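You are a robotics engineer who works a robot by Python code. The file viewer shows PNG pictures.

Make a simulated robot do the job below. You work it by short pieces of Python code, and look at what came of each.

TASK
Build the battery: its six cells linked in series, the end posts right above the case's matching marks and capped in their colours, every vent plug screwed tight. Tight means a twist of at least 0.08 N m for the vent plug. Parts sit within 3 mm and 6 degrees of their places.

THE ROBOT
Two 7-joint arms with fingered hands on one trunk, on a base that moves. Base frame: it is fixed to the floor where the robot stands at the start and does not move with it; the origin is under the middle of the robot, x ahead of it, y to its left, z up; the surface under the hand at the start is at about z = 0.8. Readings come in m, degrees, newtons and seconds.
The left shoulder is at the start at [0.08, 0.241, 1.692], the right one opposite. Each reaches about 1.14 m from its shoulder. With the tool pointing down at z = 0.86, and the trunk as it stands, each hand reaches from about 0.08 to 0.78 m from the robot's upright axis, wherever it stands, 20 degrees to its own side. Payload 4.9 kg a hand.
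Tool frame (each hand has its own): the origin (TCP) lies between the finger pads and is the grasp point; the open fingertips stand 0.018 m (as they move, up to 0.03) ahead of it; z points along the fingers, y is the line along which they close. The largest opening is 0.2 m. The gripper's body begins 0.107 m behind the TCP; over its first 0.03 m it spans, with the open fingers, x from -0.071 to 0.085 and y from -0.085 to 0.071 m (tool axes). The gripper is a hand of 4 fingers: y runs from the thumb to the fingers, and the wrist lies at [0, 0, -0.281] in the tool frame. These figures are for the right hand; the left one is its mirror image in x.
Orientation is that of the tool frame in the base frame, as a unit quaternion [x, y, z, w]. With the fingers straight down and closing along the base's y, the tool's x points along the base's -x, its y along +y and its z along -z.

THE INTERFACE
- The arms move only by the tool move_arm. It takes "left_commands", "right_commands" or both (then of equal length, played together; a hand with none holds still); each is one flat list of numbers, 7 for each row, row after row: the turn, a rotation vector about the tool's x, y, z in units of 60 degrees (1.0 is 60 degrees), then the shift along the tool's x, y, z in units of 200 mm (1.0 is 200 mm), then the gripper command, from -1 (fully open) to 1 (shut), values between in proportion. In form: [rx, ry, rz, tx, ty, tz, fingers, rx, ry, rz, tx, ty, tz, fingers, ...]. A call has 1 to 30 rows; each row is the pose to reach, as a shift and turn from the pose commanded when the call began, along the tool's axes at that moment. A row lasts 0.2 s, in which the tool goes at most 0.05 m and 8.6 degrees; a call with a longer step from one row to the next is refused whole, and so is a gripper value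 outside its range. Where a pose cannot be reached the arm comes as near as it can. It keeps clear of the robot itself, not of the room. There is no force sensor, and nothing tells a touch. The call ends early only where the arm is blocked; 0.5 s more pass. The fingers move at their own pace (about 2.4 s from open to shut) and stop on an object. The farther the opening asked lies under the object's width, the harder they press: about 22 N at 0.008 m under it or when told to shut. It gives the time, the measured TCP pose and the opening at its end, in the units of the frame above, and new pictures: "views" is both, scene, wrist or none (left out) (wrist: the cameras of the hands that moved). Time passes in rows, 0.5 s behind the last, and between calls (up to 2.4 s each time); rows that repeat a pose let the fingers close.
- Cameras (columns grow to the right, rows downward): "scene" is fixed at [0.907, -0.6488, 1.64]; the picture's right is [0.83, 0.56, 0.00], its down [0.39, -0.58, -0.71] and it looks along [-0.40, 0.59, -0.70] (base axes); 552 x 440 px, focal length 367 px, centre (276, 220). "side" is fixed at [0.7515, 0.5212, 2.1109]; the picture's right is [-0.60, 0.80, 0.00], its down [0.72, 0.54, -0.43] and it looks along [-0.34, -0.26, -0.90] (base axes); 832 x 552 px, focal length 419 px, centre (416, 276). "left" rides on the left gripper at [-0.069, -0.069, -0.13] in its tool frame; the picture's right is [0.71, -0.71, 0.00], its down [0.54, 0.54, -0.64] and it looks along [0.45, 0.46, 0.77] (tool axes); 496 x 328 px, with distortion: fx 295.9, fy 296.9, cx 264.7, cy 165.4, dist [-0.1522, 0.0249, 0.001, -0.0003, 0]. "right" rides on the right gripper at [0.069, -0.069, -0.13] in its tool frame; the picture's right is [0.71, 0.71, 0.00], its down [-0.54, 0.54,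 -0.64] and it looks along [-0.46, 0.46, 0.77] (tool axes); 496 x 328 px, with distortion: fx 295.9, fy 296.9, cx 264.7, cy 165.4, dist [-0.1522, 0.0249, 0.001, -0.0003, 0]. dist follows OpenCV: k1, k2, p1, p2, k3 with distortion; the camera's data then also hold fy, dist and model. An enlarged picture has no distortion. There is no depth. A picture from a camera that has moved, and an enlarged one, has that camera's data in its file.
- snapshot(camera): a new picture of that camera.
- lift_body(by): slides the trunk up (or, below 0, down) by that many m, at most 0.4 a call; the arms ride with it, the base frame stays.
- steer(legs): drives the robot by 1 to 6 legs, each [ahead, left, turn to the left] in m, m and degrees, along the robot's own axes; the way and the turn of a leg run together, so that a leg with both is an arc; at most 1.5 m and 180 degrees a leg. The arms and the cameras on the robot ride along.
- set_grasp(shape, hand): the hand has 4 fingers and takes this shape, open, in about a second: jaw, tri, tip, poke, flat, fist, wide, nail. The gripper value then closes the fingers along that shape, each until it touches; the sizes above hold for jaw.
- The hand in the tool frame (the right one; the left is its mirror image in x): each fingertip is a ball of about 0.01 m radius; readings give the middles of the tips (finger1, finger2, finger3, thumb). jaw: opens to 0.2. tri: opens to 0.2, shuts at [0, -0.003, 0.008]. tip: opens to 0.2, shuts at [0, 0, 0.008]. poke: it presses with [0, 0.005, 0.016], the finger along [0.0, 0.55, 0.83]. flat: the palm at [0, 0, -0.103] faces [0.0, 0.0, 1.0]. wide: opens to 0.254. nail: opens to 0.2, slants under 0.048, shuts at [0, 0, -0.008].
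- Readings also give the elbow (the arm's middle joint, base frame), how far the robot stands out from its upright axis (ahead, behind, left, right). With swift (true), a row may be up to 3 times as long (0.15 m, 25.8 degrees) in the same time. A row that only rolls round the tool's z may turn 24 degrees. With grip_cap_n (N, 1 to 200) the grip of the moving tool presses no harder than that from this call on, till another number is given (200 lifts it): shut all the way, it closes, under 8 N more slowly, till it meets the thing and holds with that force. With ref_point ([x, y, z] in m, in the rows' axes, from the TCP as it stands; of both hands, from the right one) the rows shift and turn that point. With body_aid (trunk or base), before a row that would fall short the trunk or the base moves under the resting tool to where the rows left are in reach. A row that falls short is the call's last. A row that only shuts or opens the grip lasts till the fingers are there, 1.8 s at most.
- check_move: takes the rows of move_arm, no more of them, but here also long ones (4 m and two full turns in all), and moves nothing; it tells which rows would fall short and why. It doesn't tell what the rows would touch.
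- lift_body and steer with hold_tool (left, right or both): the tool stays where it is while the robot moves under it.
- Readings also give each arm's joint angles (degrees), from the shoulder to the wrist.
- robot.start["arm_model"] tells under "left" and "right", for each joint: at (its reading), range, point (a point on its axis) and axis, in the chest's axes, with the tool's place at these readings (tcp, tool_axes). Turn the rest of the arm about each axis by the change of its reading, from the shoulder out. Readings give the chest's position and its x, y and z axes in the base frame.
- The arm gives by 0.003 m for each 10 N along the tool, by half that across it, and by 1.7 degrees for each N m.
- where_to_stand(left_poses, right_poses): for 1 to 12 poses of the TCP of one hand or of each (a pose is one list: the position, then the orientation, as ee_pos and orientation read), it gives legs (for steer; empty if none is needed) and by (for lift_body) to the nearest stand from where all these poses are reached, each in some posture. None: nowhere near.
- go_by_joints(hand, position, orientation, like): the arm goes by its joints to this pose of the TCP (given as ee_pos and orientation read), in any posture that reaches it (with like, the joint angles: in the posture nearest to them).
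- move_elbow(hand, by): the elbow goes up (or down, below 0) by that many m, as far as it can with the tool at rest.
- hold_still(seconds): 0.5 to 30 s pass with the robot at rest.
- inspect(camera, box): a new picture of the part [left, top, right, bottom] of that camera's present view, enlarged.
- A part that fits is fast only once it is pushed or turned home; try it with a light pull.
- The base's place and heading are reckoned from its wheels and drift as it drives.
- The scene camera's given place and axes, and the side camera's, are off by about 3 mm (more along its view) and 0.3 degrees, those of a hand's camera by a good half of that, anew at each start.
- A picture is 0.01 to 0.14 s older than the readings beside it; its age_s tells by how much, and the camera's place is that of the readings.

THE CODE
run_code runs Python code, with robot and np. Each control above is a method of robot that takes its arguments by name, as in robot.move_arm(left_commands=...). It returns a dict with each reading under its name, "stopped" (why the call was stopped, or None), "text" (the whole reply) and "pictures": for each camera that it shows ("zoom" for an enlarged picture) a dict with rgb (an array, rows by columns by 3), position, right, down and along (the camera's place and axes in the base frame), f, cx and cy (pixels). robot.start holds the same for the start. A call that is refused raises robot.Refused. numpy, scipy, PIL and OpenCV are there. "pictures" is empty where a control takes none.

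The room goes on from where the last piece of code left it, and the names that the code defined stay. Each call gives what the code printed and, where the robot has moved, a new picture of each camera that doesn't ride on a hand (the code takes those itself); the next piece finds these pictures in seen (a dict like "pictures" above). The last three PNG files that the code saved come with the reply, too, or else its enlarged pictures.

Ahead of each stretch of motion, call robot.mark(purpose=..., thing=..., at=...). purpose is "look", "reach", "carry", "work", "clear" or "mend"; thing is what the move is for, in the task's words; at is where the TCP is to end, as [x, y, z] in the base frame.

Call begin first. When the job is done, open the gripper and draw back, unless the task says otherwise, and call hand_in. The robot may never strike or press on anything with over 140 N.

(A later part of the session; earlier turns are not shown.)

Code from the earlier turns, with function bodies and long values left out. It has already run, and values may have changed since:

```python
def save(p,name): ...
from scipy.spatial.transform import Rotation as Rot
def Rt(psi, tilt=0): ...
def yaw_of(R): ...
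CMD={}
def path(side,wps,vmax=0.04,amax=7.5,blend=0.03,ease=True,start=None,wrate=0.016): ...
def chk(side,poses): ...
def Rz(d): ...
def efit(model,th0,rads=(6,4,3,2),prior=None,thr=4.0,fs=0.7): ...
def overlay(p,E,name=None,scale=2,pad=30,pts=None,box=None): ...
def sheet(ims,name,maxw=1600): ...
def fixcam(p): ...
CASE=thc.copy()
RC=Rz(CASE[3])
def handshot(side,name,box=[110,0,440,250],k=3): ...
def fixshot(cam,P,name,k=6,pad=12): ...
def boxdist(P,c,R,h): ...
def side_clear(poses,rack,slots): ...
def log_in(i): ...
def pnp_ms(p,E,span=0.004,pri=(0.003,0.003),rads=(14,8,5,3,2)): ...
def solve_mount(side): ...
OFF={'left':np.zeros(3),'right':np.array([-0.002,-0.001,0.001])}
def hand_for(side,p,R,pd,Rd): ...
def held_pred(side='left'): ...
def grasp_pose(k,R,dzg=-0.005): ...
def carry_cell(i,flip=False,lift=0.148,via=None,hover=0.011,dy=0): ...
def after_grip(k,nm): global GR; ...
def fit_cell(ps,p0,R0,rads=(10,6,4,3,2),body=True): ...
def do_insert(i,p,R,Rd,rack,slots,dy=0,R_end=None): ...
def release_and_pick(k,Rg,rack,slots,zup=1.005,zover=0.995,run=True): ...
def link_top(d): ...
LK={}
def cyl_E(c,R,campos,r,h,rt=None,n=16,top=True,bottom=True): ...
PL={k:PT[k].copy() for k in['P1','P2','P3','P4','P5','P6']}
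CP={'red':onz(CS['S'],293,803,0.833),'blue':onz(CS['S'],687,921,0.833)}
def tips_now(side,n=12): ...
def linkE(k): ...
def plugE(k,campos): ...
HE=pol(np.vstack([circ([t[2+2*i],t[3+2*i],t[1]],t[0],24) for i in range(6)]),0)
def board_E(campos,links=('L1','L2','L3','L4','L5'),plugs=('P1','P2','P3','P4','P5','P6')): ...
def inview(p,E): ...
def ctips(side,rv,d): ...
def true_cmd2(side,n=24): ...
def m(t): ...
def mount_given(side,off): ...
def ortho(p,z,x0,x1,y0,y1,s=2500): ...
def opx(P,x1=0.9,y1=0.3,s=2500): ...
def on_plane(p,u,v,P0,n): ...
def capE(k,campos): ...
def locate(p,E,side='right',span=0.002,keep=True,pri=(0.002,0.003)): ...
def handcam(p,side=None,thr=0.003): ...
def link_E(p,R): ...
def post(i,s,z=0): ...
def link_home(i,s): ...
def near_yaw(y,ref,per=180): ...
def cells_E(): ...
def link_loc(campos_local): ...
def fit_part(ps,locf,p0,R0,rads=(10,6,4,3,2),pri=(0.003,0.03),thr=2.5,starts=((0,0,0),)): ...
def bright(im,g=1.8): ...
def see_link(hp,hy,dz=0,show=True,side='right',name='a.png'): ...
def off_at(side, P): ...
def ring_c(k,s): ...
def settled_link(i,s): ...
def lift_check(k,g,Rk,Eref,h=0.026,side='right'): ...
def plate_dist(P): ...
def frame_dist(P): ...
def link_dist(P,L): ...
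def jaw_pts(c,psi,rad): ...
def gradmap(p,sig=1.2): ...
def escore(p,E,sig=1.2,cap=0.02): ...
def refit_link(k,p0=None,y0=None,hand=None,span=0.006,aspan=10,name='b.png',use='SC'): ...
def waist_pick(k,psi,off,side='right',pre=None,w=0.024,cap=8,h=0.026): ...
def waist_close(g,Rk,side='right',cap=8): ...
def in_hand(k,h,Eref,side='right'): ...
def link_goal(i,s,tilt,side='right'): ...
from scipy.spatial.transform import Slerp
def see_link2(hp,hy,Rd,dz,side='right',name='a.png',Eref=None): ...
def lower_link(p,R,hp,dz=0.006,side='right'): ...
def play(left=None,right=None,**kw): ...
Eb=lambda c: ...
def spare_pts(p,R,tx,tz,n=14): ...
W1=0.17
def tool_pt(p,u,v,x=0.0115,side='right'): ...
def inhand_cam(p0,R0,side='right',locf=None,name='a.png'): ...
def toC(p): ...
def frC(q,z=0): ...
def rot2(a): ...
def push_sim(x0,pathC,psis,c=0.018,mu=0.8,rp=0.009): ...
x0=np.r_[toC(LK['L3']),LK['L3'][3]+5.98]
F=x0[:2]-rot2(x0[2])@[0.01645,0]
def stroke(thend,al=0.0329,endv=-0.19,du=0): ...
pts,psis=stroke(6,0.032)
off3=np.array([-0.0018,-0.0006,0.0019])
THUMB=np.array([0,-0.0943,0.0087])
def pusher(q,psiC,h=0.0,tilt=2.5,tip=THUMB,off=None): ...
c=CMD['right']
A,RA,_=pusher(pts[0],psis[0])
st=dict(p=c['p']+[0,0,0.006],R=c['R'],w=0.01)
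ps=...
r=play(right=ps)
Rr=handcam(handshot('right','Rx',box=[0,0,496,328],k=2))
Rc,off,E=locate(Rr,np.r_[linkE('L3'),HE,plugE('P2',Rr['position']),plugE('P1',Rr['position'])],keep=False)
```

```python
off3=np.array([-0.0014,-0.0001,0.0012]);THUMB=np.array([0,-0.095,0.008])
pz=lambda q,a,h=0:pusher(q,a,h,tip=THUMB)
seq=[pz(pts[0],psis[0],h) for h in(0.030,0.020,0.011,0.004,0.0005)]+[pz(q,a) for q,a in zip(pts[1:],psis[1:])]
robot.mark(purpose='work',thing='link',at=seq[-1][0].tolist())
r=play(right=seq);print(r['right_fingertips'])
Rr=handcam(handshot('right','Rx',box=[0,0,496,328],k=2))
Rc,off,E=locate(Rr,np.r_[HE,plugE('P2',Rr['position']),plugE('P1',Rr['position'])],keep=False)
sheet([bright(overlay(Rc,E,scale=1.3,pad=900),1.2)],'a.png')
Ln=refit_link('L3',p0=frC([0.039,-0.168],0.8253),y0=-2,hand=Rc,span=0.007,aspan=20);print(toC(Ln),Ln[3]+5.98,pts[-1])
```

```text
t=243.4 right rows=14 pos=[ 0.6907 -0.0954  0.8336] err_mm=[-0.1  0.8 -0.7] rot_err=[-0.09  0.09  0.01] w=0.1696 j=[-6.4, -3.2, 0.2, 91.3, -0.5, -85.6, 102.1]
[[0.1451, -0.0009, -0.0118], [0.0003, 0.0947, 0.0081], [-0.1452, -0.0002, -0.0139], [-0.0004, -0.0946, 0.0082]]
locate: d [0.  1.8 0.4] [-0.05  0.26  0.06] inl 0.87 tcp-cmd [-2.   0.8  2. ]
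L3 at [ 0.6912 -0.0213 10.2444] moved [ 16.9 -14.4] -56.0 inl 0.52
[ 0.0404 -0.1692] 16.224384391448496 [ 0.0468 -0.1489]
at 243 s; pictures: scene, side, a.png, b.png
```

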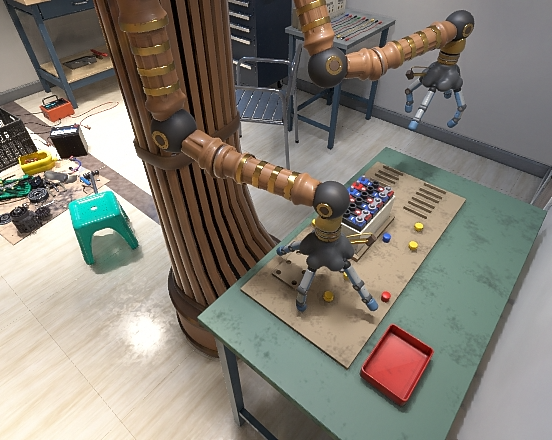

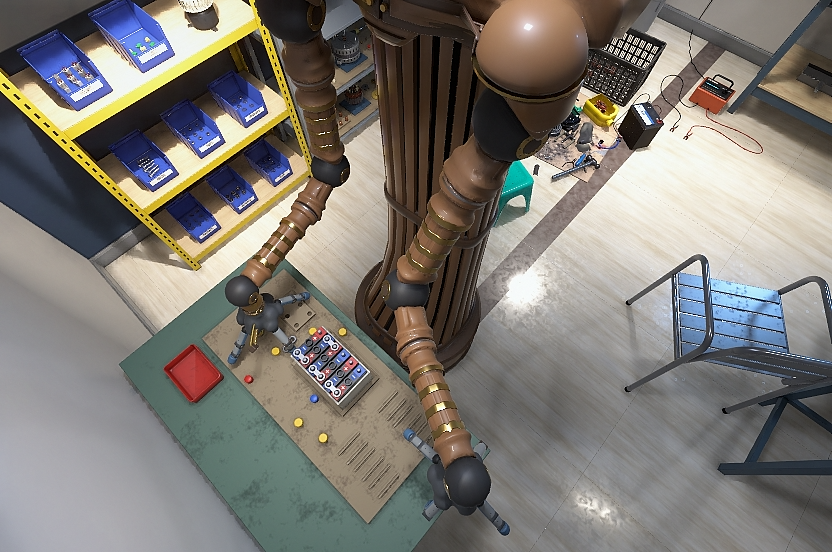

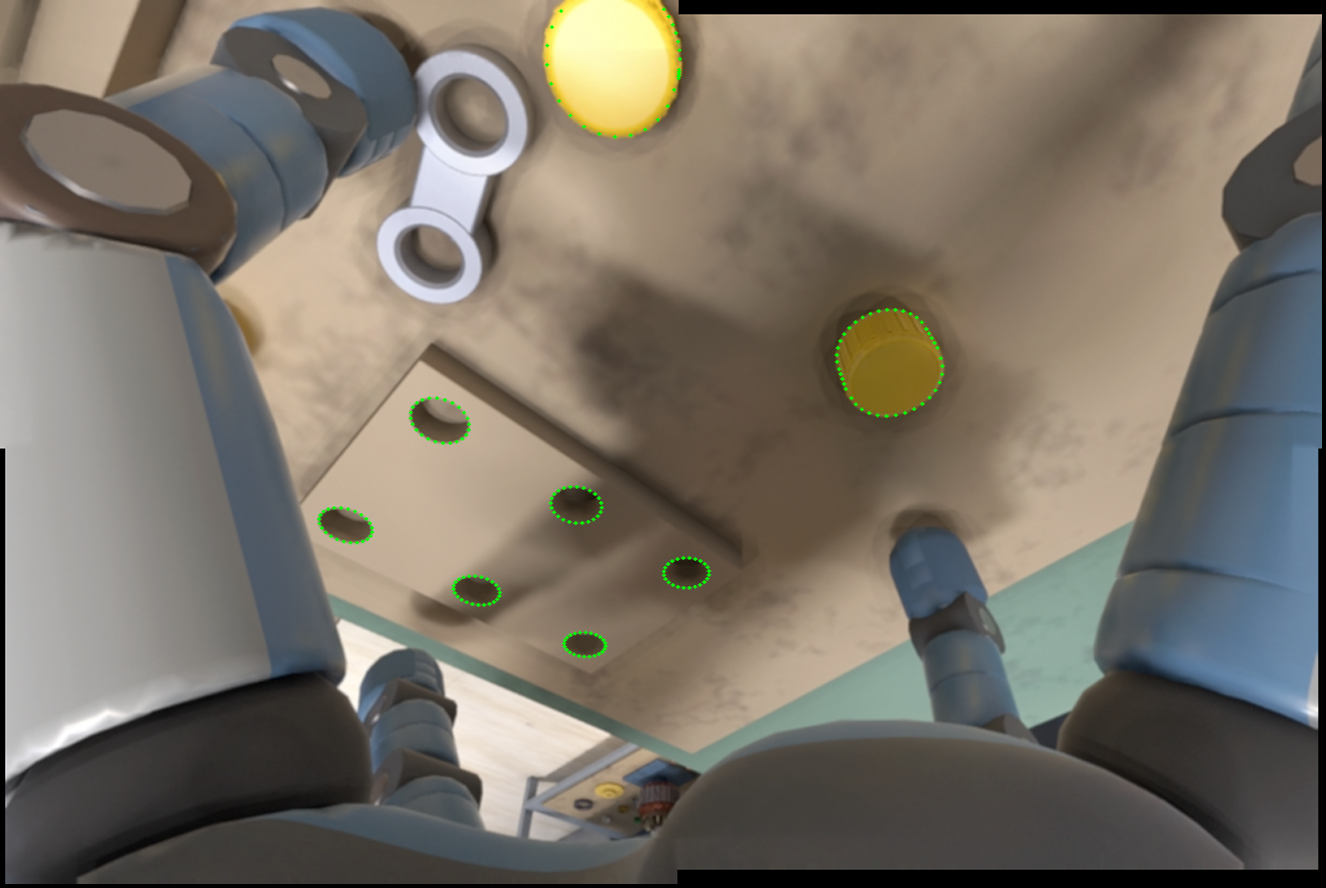

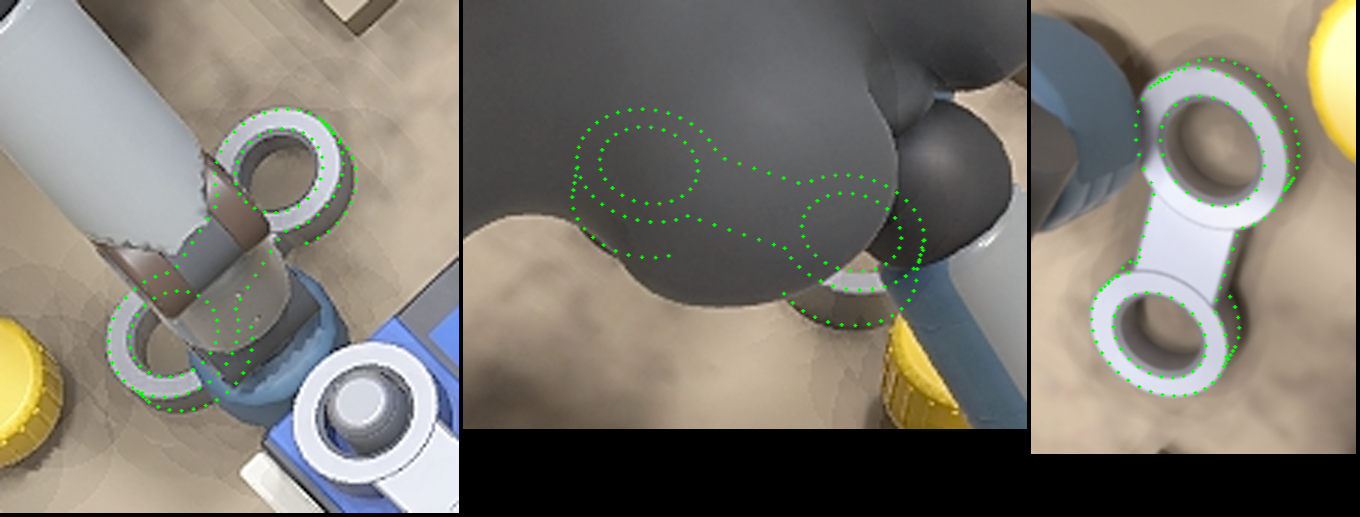

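```python
x1=np.r_[toC(Ln),Ln[3]+5.98];s0=np.array([0.0462,-0.148])
res=[]
for u1 in(0.034,0.036,0.038,0.040,0.042):
  for v1 in(-0.152,-0.156):
    for u2 in(0.032,0.036,0.040):
        pp=[s0,np.array([u1,v1]),np.array([u2,-0.188])]
        outs=[push_sim(x1+[dx,0,0],pp,[-90]*3,c,0.8,rp)[-1] for c,dx,rp in((0.02,0.001,0.009),(0.02,-0.001,0.009),(0.021,0,0.0105))]
        sc=max(abs(o[2])/10+abs(o[0]-0.037)/0.006 for o in outs);res.append((sc,u1,v1,u2,np.round(outs,4).tolist()))
res.sort()
for q in res[:5]:print(q)
```

```text
(np.float64(0.7969114010791647), 0.042, -0.156, 0.04, [[0.0388, -0.2037, 4.9721], [0.0369, -0.2034, -2.9664], [0.0384, -0.205, 1.3698]])
(np.float64(1.0093336713329444), 0.042, -0.152, 0.04, [[0.0392, -0.2037, 6.4671], [0.0374, -0.2035, -0.9936], [0.0388, -0.2051, 3.0038]])
(np.float64(1.140657288897047), 0.042, -0.156, 0.036, [[0.0353, -0.2038, 8.4952], [0.0336, -0.2036, 1.573], [0.0349, -0.2052, 4.8349]])
(np.float64(1.2608056736749118), 0.042, -0.152, 0.036, [[0.0358, -0.2038, 10.6099], [0.0343, -0.2037, 4.0709], [0.0355, -0.2052, 7.0269]])
(np.float64(1.3197143761170809), 0.04, -0.156, 0.036, [[0.0366, -0.2038, 12.5267], [0.0349, -0.2037, 6.25], [0.0361, -0.2052, 8.7363]])
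at 243 s; pictures: none, as the robot has not moved
```

```python
off3=np.array([-0.0018,0.0004,0.0016])
qs=[(0.0445,-0.151),(0.042,-0.157),(0.0412,-0.166),(0.0403,-0.176),(0.0396,-0.184),(0.0393,-0.188)]
seq=[pz(np.array(q),-90) for q in qs]
B,RB,_=seq[-1];Hh=frC([0.037,-0.222],0.850)-off3;R3=Rt(-96,0.5)
s1=(B+RC.apply([0,0.002,0.006]),RB,W1)
seq+=[s1]+path('right',[(B+RC.apply([0,0.006,0.020]),RB,0.155),(Hh+[0,0,0.005],R3,0.05),(Hh,R3,0.024)],start=dict(p=s1[0],R=RB,w=W1),wrate=0.014,blend=0.008)
robot.mark(purpose='work',thing='link',at=B.tolist())
r=play(right=seq);print(r['right_fingertips'])
Rr=handcam(handshot('right','Rx',box=[0,0,496,328],k=2))
Rc,off,E=locate(Rr,np.r_[HE,plugE('P2',Rr['position']),plugE('P1',Rr['position'])],keep=False)
sheet([bright(overlay(Rc,E,scale=1.3,pad=900),1.2)],'a.png')
Ln=refit_link('L3',p0=frC([0.037,-0.204],0.8253),y0=-4,hand=Rc,span=0.005,aspan=15);print(toC(Ln),Ln[3]+5.98)
```

```text
t=247.5 right rows=18 pos=[ 0.6838 -0.0755  0.8497] err_mm=[-0.3 -1.6  1.3] rot_err=[ 0.03  0.04 -0.07] w=0.0415 j=[-7.3, -2.7, -1.5, 92.8, -0.1, -89.6, 104.6]
[[0.1436, 0.0007, -0.0102], [0.0, 0.0234, -0.0065], [-0.145, 0.0004, -0.0118], [0.0, -0.0299, -0.0075]]
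locate: d [-0.1  0.7  0.1] [0.02 0.33 0.02] inl 0.89 tcp-cmd [-2.1 -0.3  1.7]
L3 at [ 0.6861 -0.0548  1.5134] moved [ 11.8 -47.9] -64.7 inl 0.53
[ 0.0388 -0.2031] 7.493376115507704
at 248 s; pictures: scene, side, a.png, b.png
```

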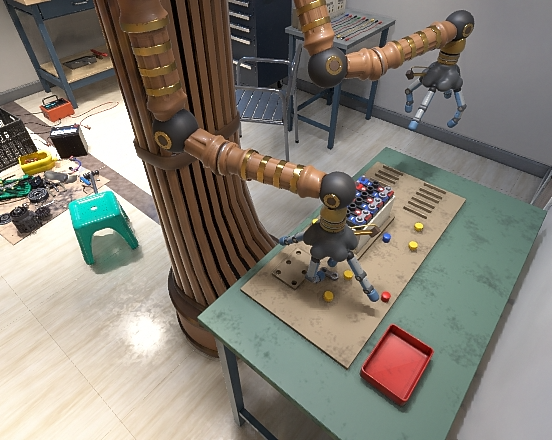

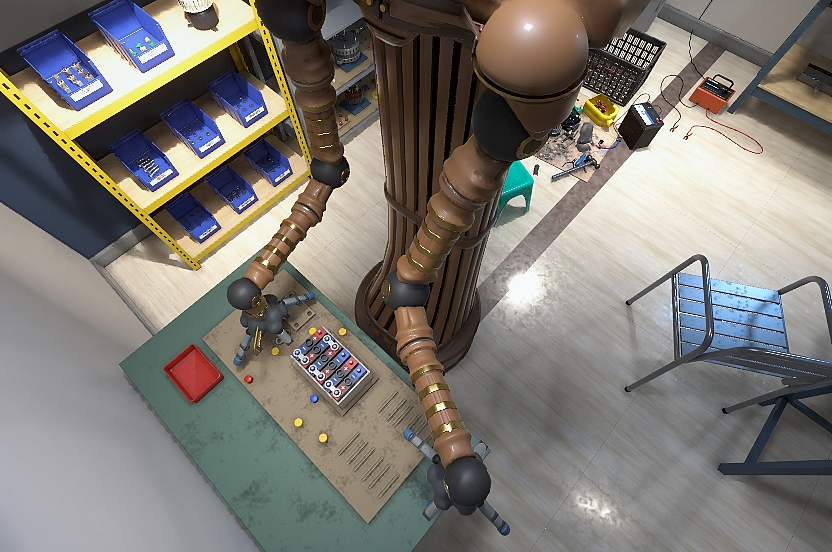

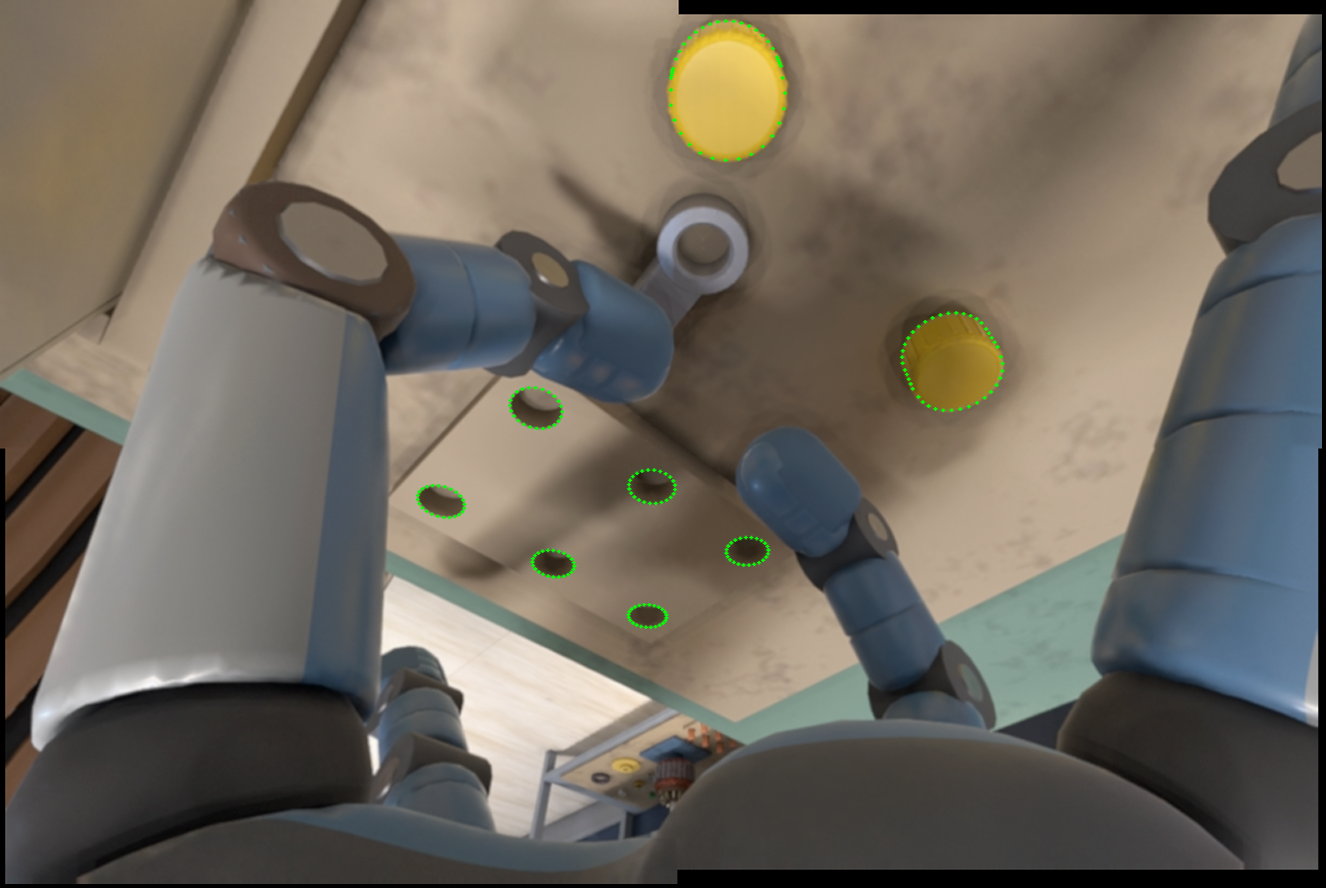

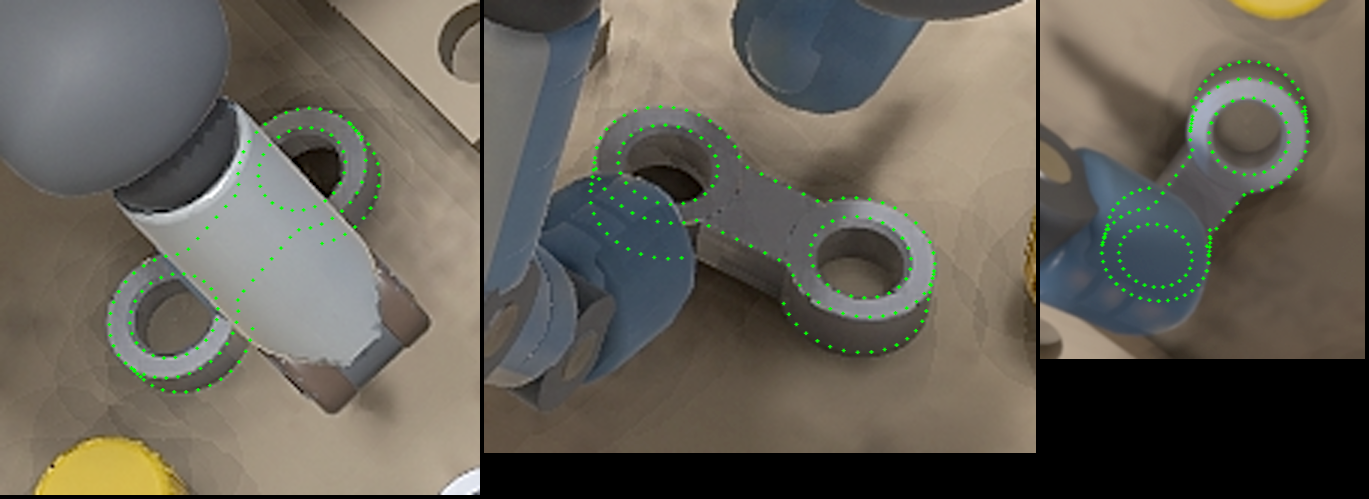

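```python
LK['L3']=Ln;L=Ln;R3=Rt(-94.7,0.5);off3=np.array([-0.002,-0.0002,0.0017])
g3=np.array([L[0],L[1],0.8176])-off3
robot.mark(purpose='reach',thing='link',at=g3.tolist())
ps=path('right',[(g3+[0,0,0.018],R3,0.024)],vmax=0.011,blend=0.004)+[(g3+[0,0,z],R3,0.024) for z in(0.012,0.006,0.002,0.0)]
r=play(right=ps);print(r['right_fingertips'])
Rr=handcam(handshot('right','Rx',box=[0,0,496,300],k=2))
Rc,off,E=locate(Rr,np.r_[linkE('L3'),HE,plugE('P2',Rr['position']),plugE('P1',Rr['position'])],keep=False)
print('tcp scene',CMD['right']['p']+off)
Rr=handshot('right','Rx',box=[190,90,360,230],k=4);save(Rr,'a.png')
```

```text
t=249.6 right rows=7 pos=[ 0.6878 -0.0547  0.8171] err_mm=[-0.3 -0.1  1.2] rot_err=[ 0.03  0.15 -0.11] w=0.0238 j=[-8.4, -1.1, -2.8, 86.7, -0.1, -85.0, 105.8]
[[0.1436, 0.0007, -0.0102], [0.0007, 0.0221, -0.0075], [-0.1429, -0.0002, -0.0101], [0.0, -0.0216, -0.0074]]
locate: d [0.4 1.  0.5] [-0.06  0.4  -0.06] inl 0.68 tcp-cmd [-1.6  0.   2.1]
tcp scene [ 0.6865 -0.0546  0.818 ]
at 250 s; pictures: scene, side, a.png
```

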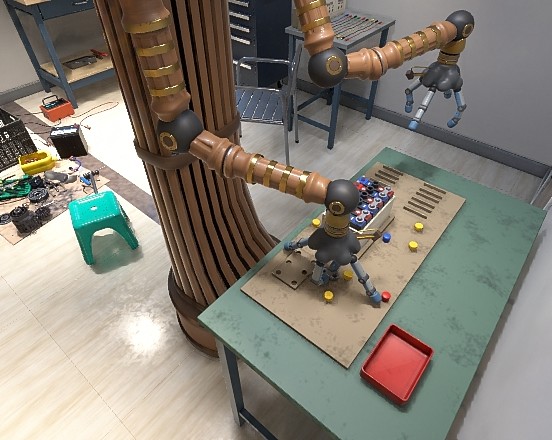

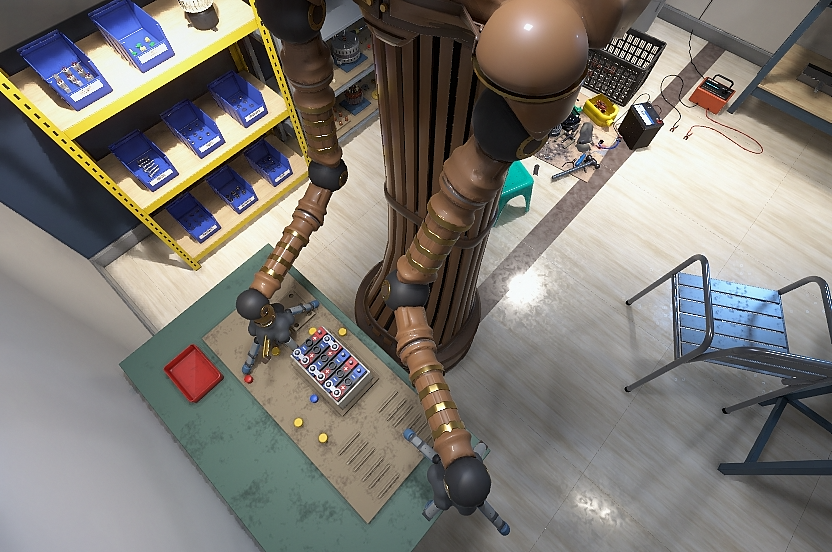

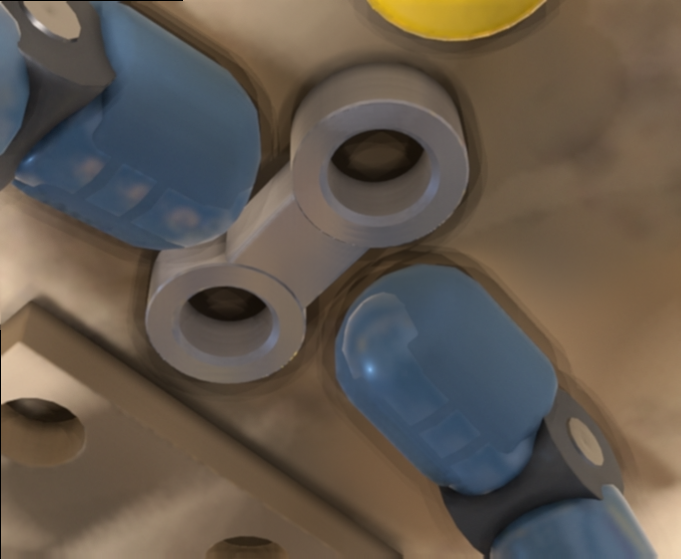

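```python
robot.mark(purpose='reach',thing='link',at=g3.tolist())
r=play(right=[(g3,R3,0.0)],grip_cap_n=5);print(r['right_fingertips'])
robot.mark(purpose='carry',thing='link',at=(g3+[0,0,0.03]).tolist())
r=play(right=[(g3+[0,-0.0007*i,z],R3,0.0) for i,z in enumerate((0.005,0.013,0.021,0.030))]);print(r['right_fingertips'])
LK['L3'][3]=-1
pl3,Rl3,off3=in_hand('L3',0.030,lambda c:np.r_[HE,plugE('P2',c),plugE('P1',c)])
c=CMD['right'];print(np.round(tips_now('right')*1000,1),c['R'].inv().apply(pl3-c['p']-off3)*1000,Rl3.as_euler('xyz',degrees=True))
```

```text
t=250.9 right rows=1 pos=[ 0.6874 -0.0549  0.8172] err_mm=[-0.7 -0.3  1.3] rot_err=[0.15 0.26 0.  ] w=0.0086 j=[-8.4, -1.1, -2.8, 86.7, -0.1, -85.2, 105.8]
[[0.1348, 0.0008, -0.0032], [0.0, 0.0144, -0.0082], [-0.1346, -0.0001, -0.0036], [0.0004, -0.0142, -0.0077]]
t=252.2 right rows=4 pos=[ 0.6876 -0.0555  0.8478] err_mm=[-0.5  1.2  1.9] rot_err=[ 0.14  0.04 -0.11] w=0.007 j=[-8.3, -1.8, -2.7, 91.6, -0.2, -89.1, 105.5]
[[0.1317, 0.0003, -0.0016], [0.0, 0.0144, -0.0082], [-0.131, 0.0006, -0.0008], [0.0, -0.0133, -0.0089]]
locate: d [-0.1  1.1  1.3] [ 0.12  0.23 -0.09] inl 0.85 tcp-cmd [-2.1  0.1  2.9]
in hand [ 0.6 -0.7 -1.1] [ 5.3 -2.4 -3. ] 0.4
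[[ 131.7   -0.1   -2.2]
 [  -0.    13.8   -8.4]
 [-131.3   -0.1   -1.2]
 [  -0.1  -13.    -8.4]] [ 0.6967 -1.228  -5.3794] [ 5.3278 -2.4289 -4.0212]
at 252 s; pictures: scene, side, a.png
```

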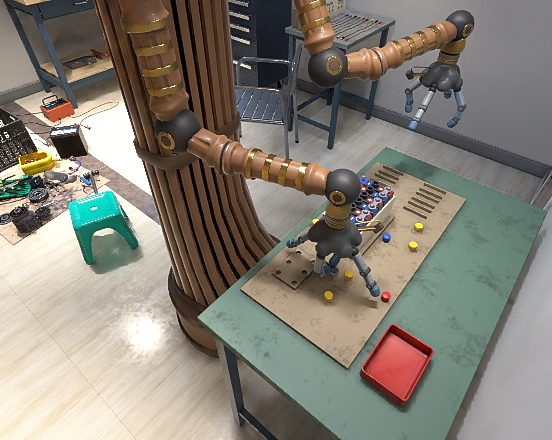

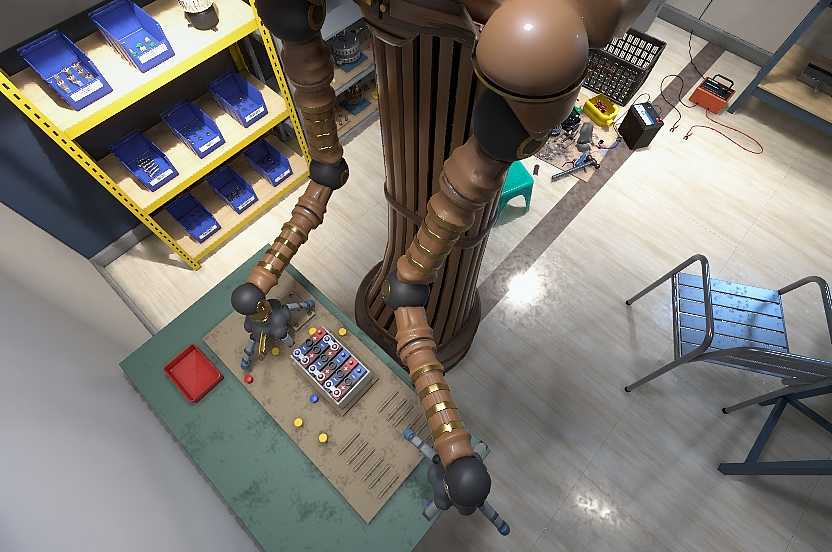

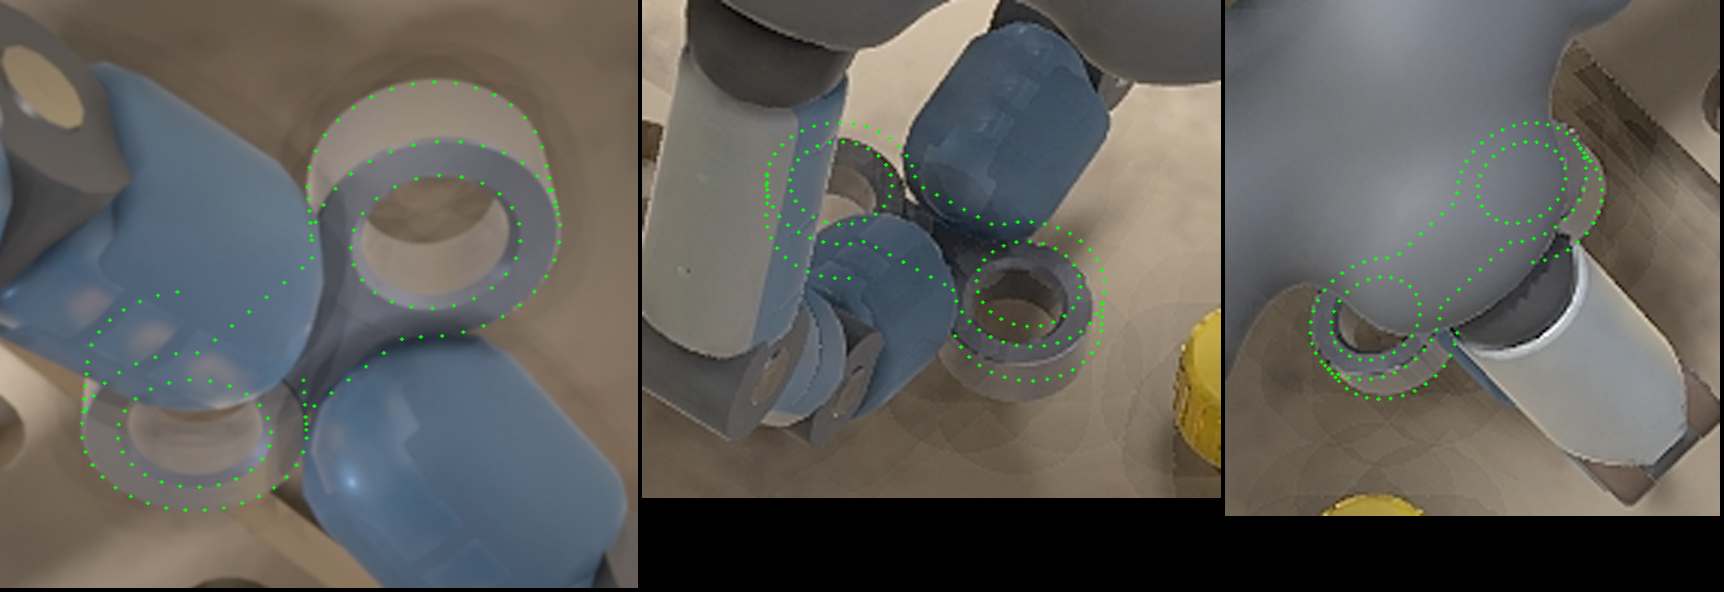

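```python
Rr=handcam(handshot('right','Rx',box=[110,20,440,280]))
Rc,off,E=locate(Rr,np.r_[HE,plugE('P2',Rr['position']),plugE('P1',Rr['position'])],keep=False)
p0=c['p']+off+[0,0,0.003]
C=fixshot('scene',[p0+[-0.04,-0.03,0.02],p0+[0.04,0.03,-0.02]],'Cx');S=fixshot('side',[p0+[-0.04,-0.03,0.02],p0+[0.04,0.03,-0.02]],'Sx')
best=None
for dz in(-0.002,-0.001,0,0.001):
    p,R,inl,mm=fit_part([Rc,C,S],link_loc,p0+[0,0,dz],Rz(-4),rads=(9,5,3,2),pri=(0.002,0.05))
    sc=[efit(lambda t:[(c_,E_)],[0.],rads=(2,),prior=[1],thr=2.5)[1] for c_,E_ in mm]
    print(np.round(c['R'].inv().apply(p-c['p']-off)*1000,1),np.round(R.as_euler('xyz',degrees=True),1),np.round(sc,2))
    if best is None or sum(sc)>best[0]:best=(sum(sc),p,R,mm)
_,pl3,Rl3,mm=best
sheet([bright(overlay(c_,E_,scale=s,pad=40),1.4) for (c_,E_),s in zip(mm,(2,3,3))],'a.png',1900)
print(np.round(tips_now('right')*1000,1))
```

```text
locate: d [-0.1  1.   1.3] [ 0.13  0.24 -0.1 ] inl 0.84 tcp-cmd [-2.1  0.   2.9]
[-0.2  0.2 -3. ] [ 3.8 -0.8 -5. ] [0.44 0.5  0.47]
[-0.2  0.2 -3. ] [ 3.8 -0.8 -5. ] [0.45 0.5  0.48]
[-0.2  0.2 -3. ] [ 3.8 -0.8 -5. ] [0.45 0.5  0.47]
[-0.1  0.1 -3. ] [ 3.9 -0.7 -5.1] [0.44 0.48 0.49]
[[ 131.7   -0.1   -2.2]
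 [  -0.    13.8   -8.4]
 [-131.3   -0.1   -1.2]
 [  -0.1  -13.    -8.4]]
at 252 s; pictures: scene, side, a.png
```

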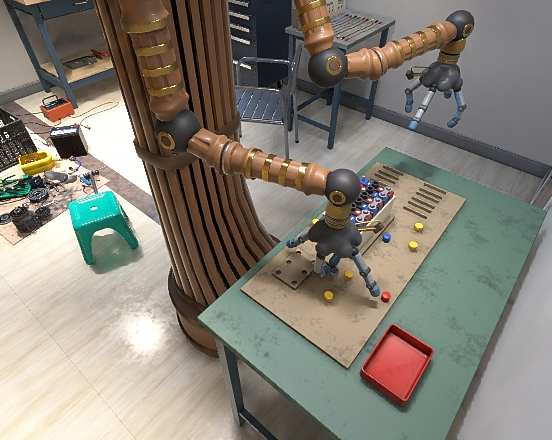

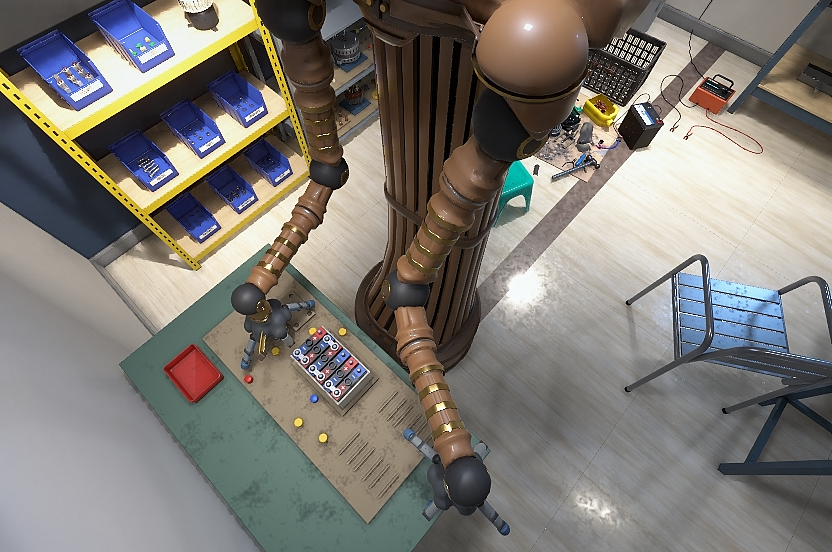

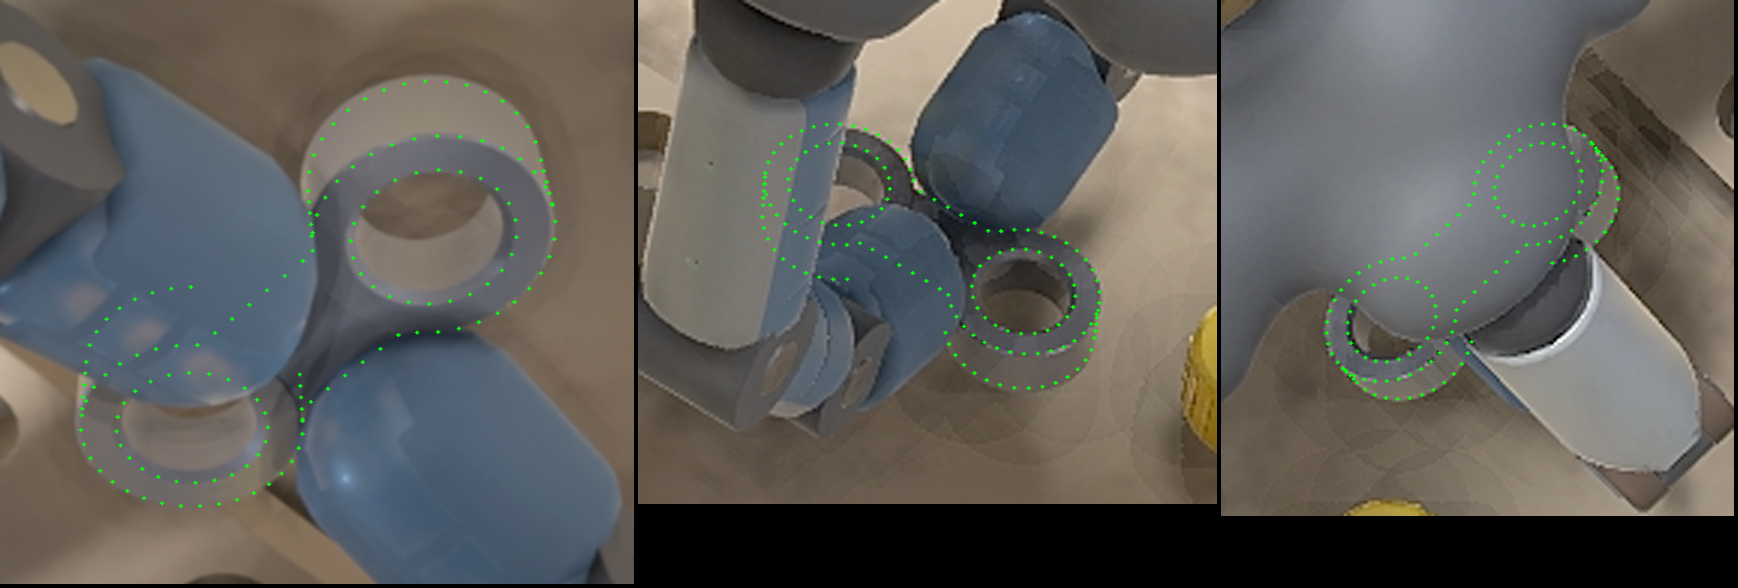

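```python
OFF['right']=off.copy()
GR=dict(cmd=dict(CMD['right']),p=pl3,R=Rl3)
hp,hy,Rd=link_goal(4,-1,-4.5)
p,R=held_pred('right')
OFF_case=np.array([-0.002,-0.0006,0.0012])
P,Rh=hand_for('right',p,R,hp+[0,0,0.023],Rd);P=P+OFF['right']-OFF_case
print(P,yaw_of(Rh),Rh.apply([0.131,0,0]),Rh.apply([0,0.1,0]))
sl=Slerp([0,1],Rot.concatenate([c['R'],Rh]))
ps=path('right',[(c['p']+[-0.002,-0.006,0.075],sl(0.08),0.0),(np.array([0.672,-0.03,0.985]),sl(0.35),0.0),(P+[0.003,-0.02,0.018],Rh,0.0),(P,Rh,0.0)],vmax=0.028,amax=6.5,blend=0.02)
for p_,R_,w in ps:
    kn=p_+OFF['right']+R_.apply([[x,y,z] for x in(-0.0115,0.0115) for y,z in((-0.073,-0.05),(-0.045,-0.02),(-0.015,-0.008))])
    print(np.round(p_,3),int(1000*min(boxdist(kn,[CASE[0],CASE[1],0.865],RC,[0.0625,0.1015,0.0497]).min(),boxdist(kn,[CASE[0],CASE[1],0.93],RC,[0.054,0.097,0.0205]).min())-13.5),end='; ')
sc_=side_clear(ps,[],range(1,7));print(len(ps),sc_);t=chk('right',ps);print(t)
assert t.startswith('every') and sc_[:-1].min()>5
robot.mark(purpose='carry',thing='link',at=P.tolist())
r=play(right=ps);print(r['right_fingertips'])
OFF['right']=OFF_case
p,R,off=see_link2(hp,hy,Rd,0.023)
```

```text
[0.6319 0.1887 0.9625] -6.10165380761742 [ 0.0146  0.1297 -0.011 ] [ 0.0992 -0.0106  0.0067]
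[ 0.688 -0.057  0.855] 17; [ 0.687 -0.059  0.88 ] 23; [ 0.686 -0.061  0.907] 26; [ 0.684 -0.058  0.929] 33; [ 0.681 -0.05   0.946] 41; [ 0.677 -0.041  0.963] 44; [ 0.673 -0.031  0.979] 49; [ 0.669 -0.014  0.985] 46; [0.665 0.008 0.984] 37; [0.661 0.03  0.984] 29; [0.657 0.052 0.983] 28; [0.652 0.074 0.983] 28; [0.648 0.096 0.982] 27; [0.644 0.119 0.982] 26; [0.64  0.141 0.981] 26; [0.636 0.163 0.979] 24; [0.633 0.182 0.968] 13; [0.632 0.189 0.962] 7; 18 [ 95 102 110 107  93  81  70  57  44  31  17   9   9  10  11  26  10   3]
every row is in reach
right fingertips at the last pose, as now bent (base frame): [[0.646, 0.32, 0.954], [0.645, 0.188, 0.972], [0.617, 0.059, 0.975], [0.618, 0.191, 0.97]]
t=256.3 right rows=18 pos=[0.6328 0.1895 0.9626] err_mm=[0.9 0.8 0.1] rot_err=[-0.06  0.09 -0.24] w=0.0065 j=[-26.2, 7.5, -20.3, 97.3, -3.6, -105.7, 51.7]
[[0.1218, -0.0002, 0.0032], [0.0001, 0.0135, -0.0086], [-0.1273, 0.0004, 0.0008], [0.0, -0.0133, -0.0089]]
locate: d [ 0.5  0.6 -0. ] [-0.41 -0.02 -0.07] inl 0.44 tcp-cmd [-1.5  0.   1.2]
link vs home (u,v,z) [ 0.4  0.3 23.3] [-1.8  4.8 -0.1] [0.49 0.5  0.09]
at 256 s; pictures: scene, side, a.png, b.png
```

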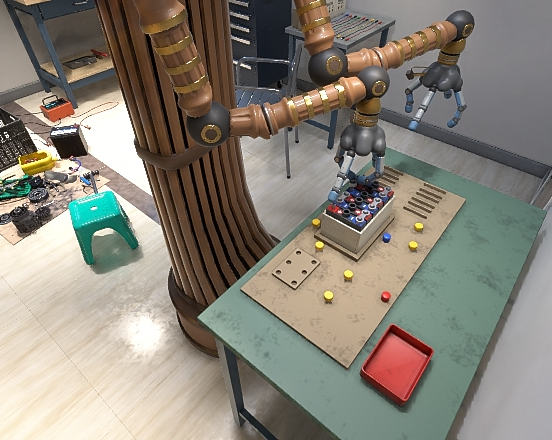

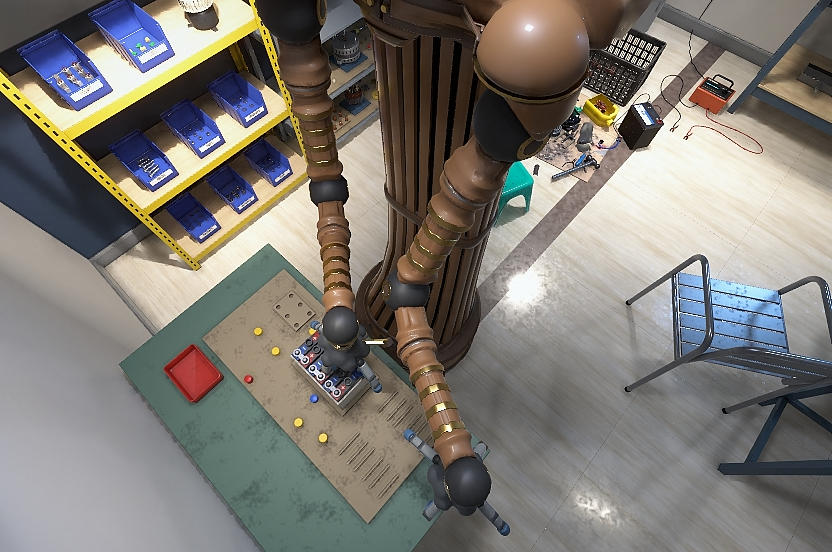

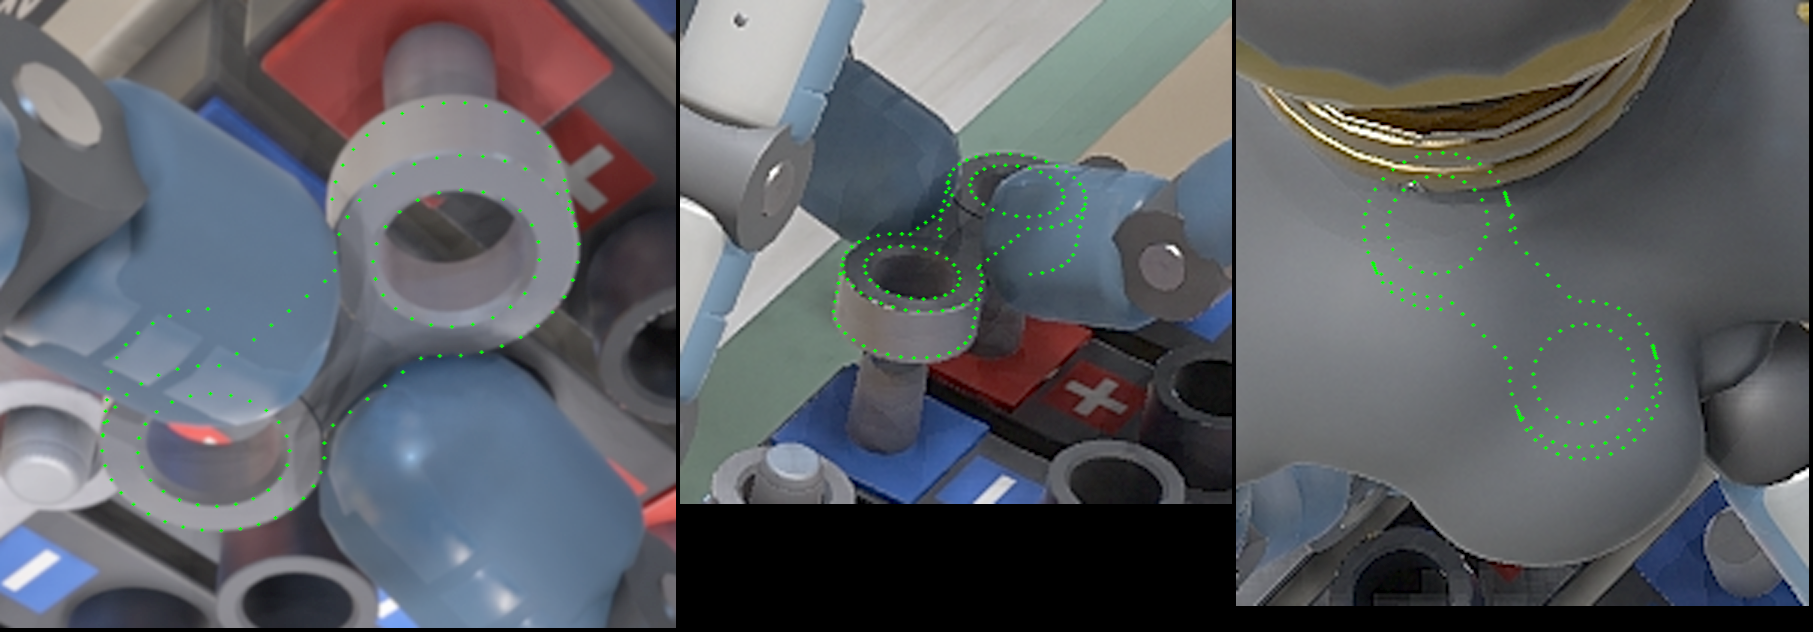

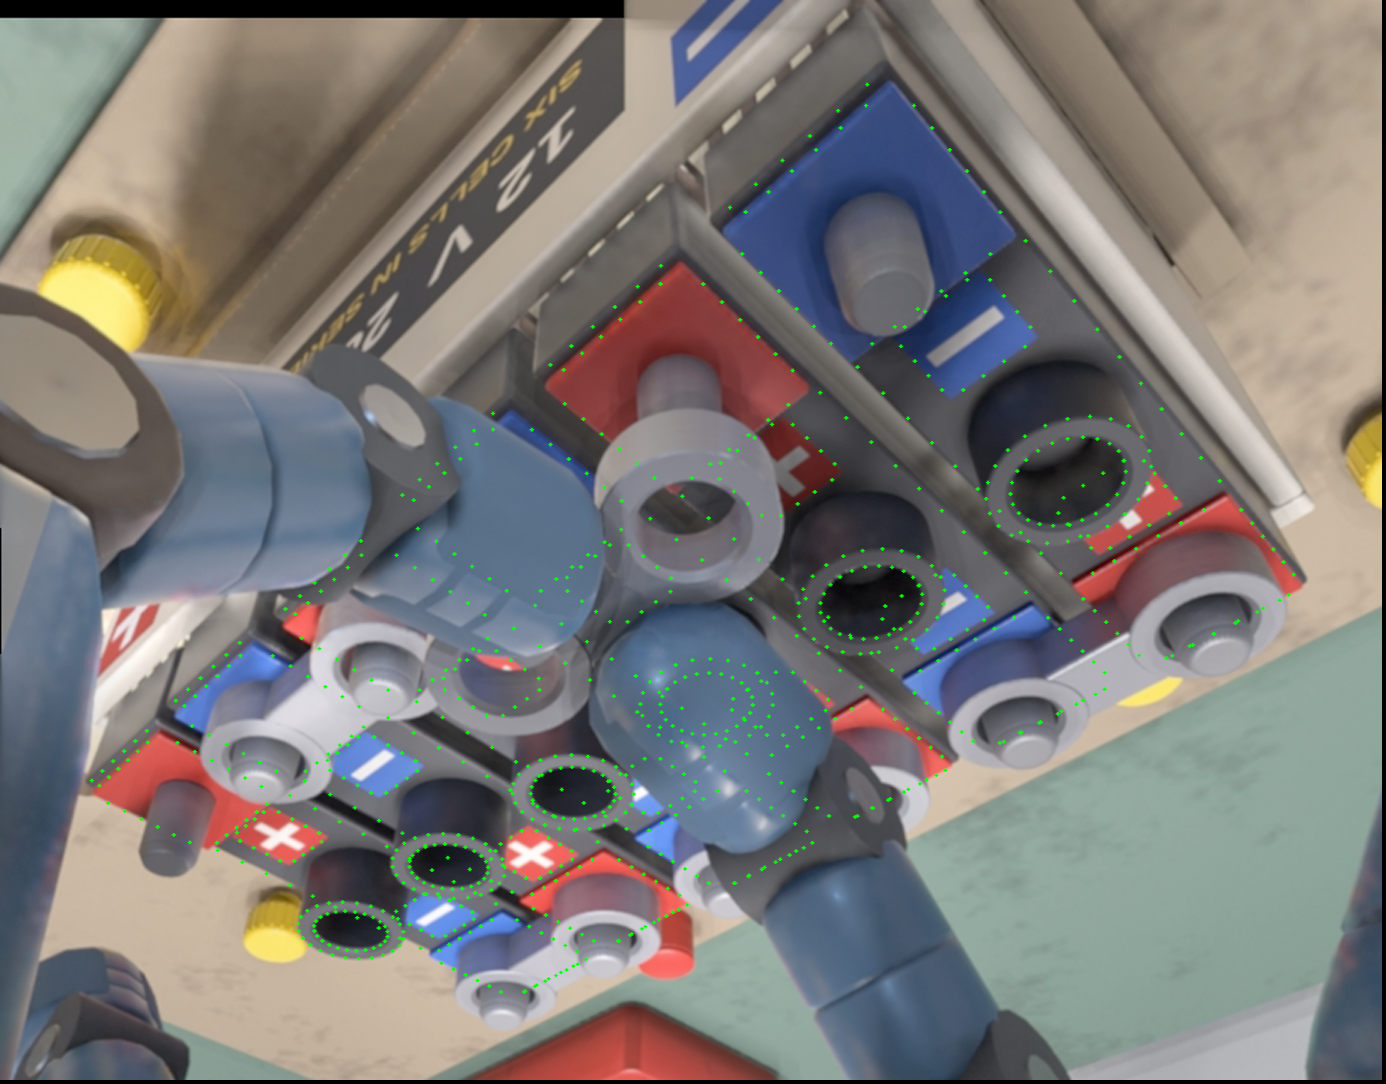

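```python
lower_link(p,R,hp,dz=0.009)
p,R,off=see_link2(hp,hy,R,0.009)
```

```text
t=257.8 right rows=6 pos=[0.6315 0.1898 0.9481] err_mm=[ 0.2  0.9 -0.1] rot_err=[-0.05  0.26 -0.08] w=0.0065 j=[-26.3, 7.1, -20.3, 95.6, -3.6, -103.7, 51.9]
[[0.1218, -0.0002, 0.0032], [0.0001, 0.0135, -0.0086], [-0.1273, 0.0004, 0.0008], [0.0, -0.0133, -0.0089]]
locate: d [-0.2  0.3 -0.1] [-0.22 -0.07 -0.14] inl 0.46 tcp-cmd [-2.2 -0.3  1.1]
link vs home (u,v,z) [-1.   0.4  8.9] [-2.4  4.3  0.1] [0.51 0.51 0.09]
at 258 s; pictures: scene, side, a.png, b.png
```

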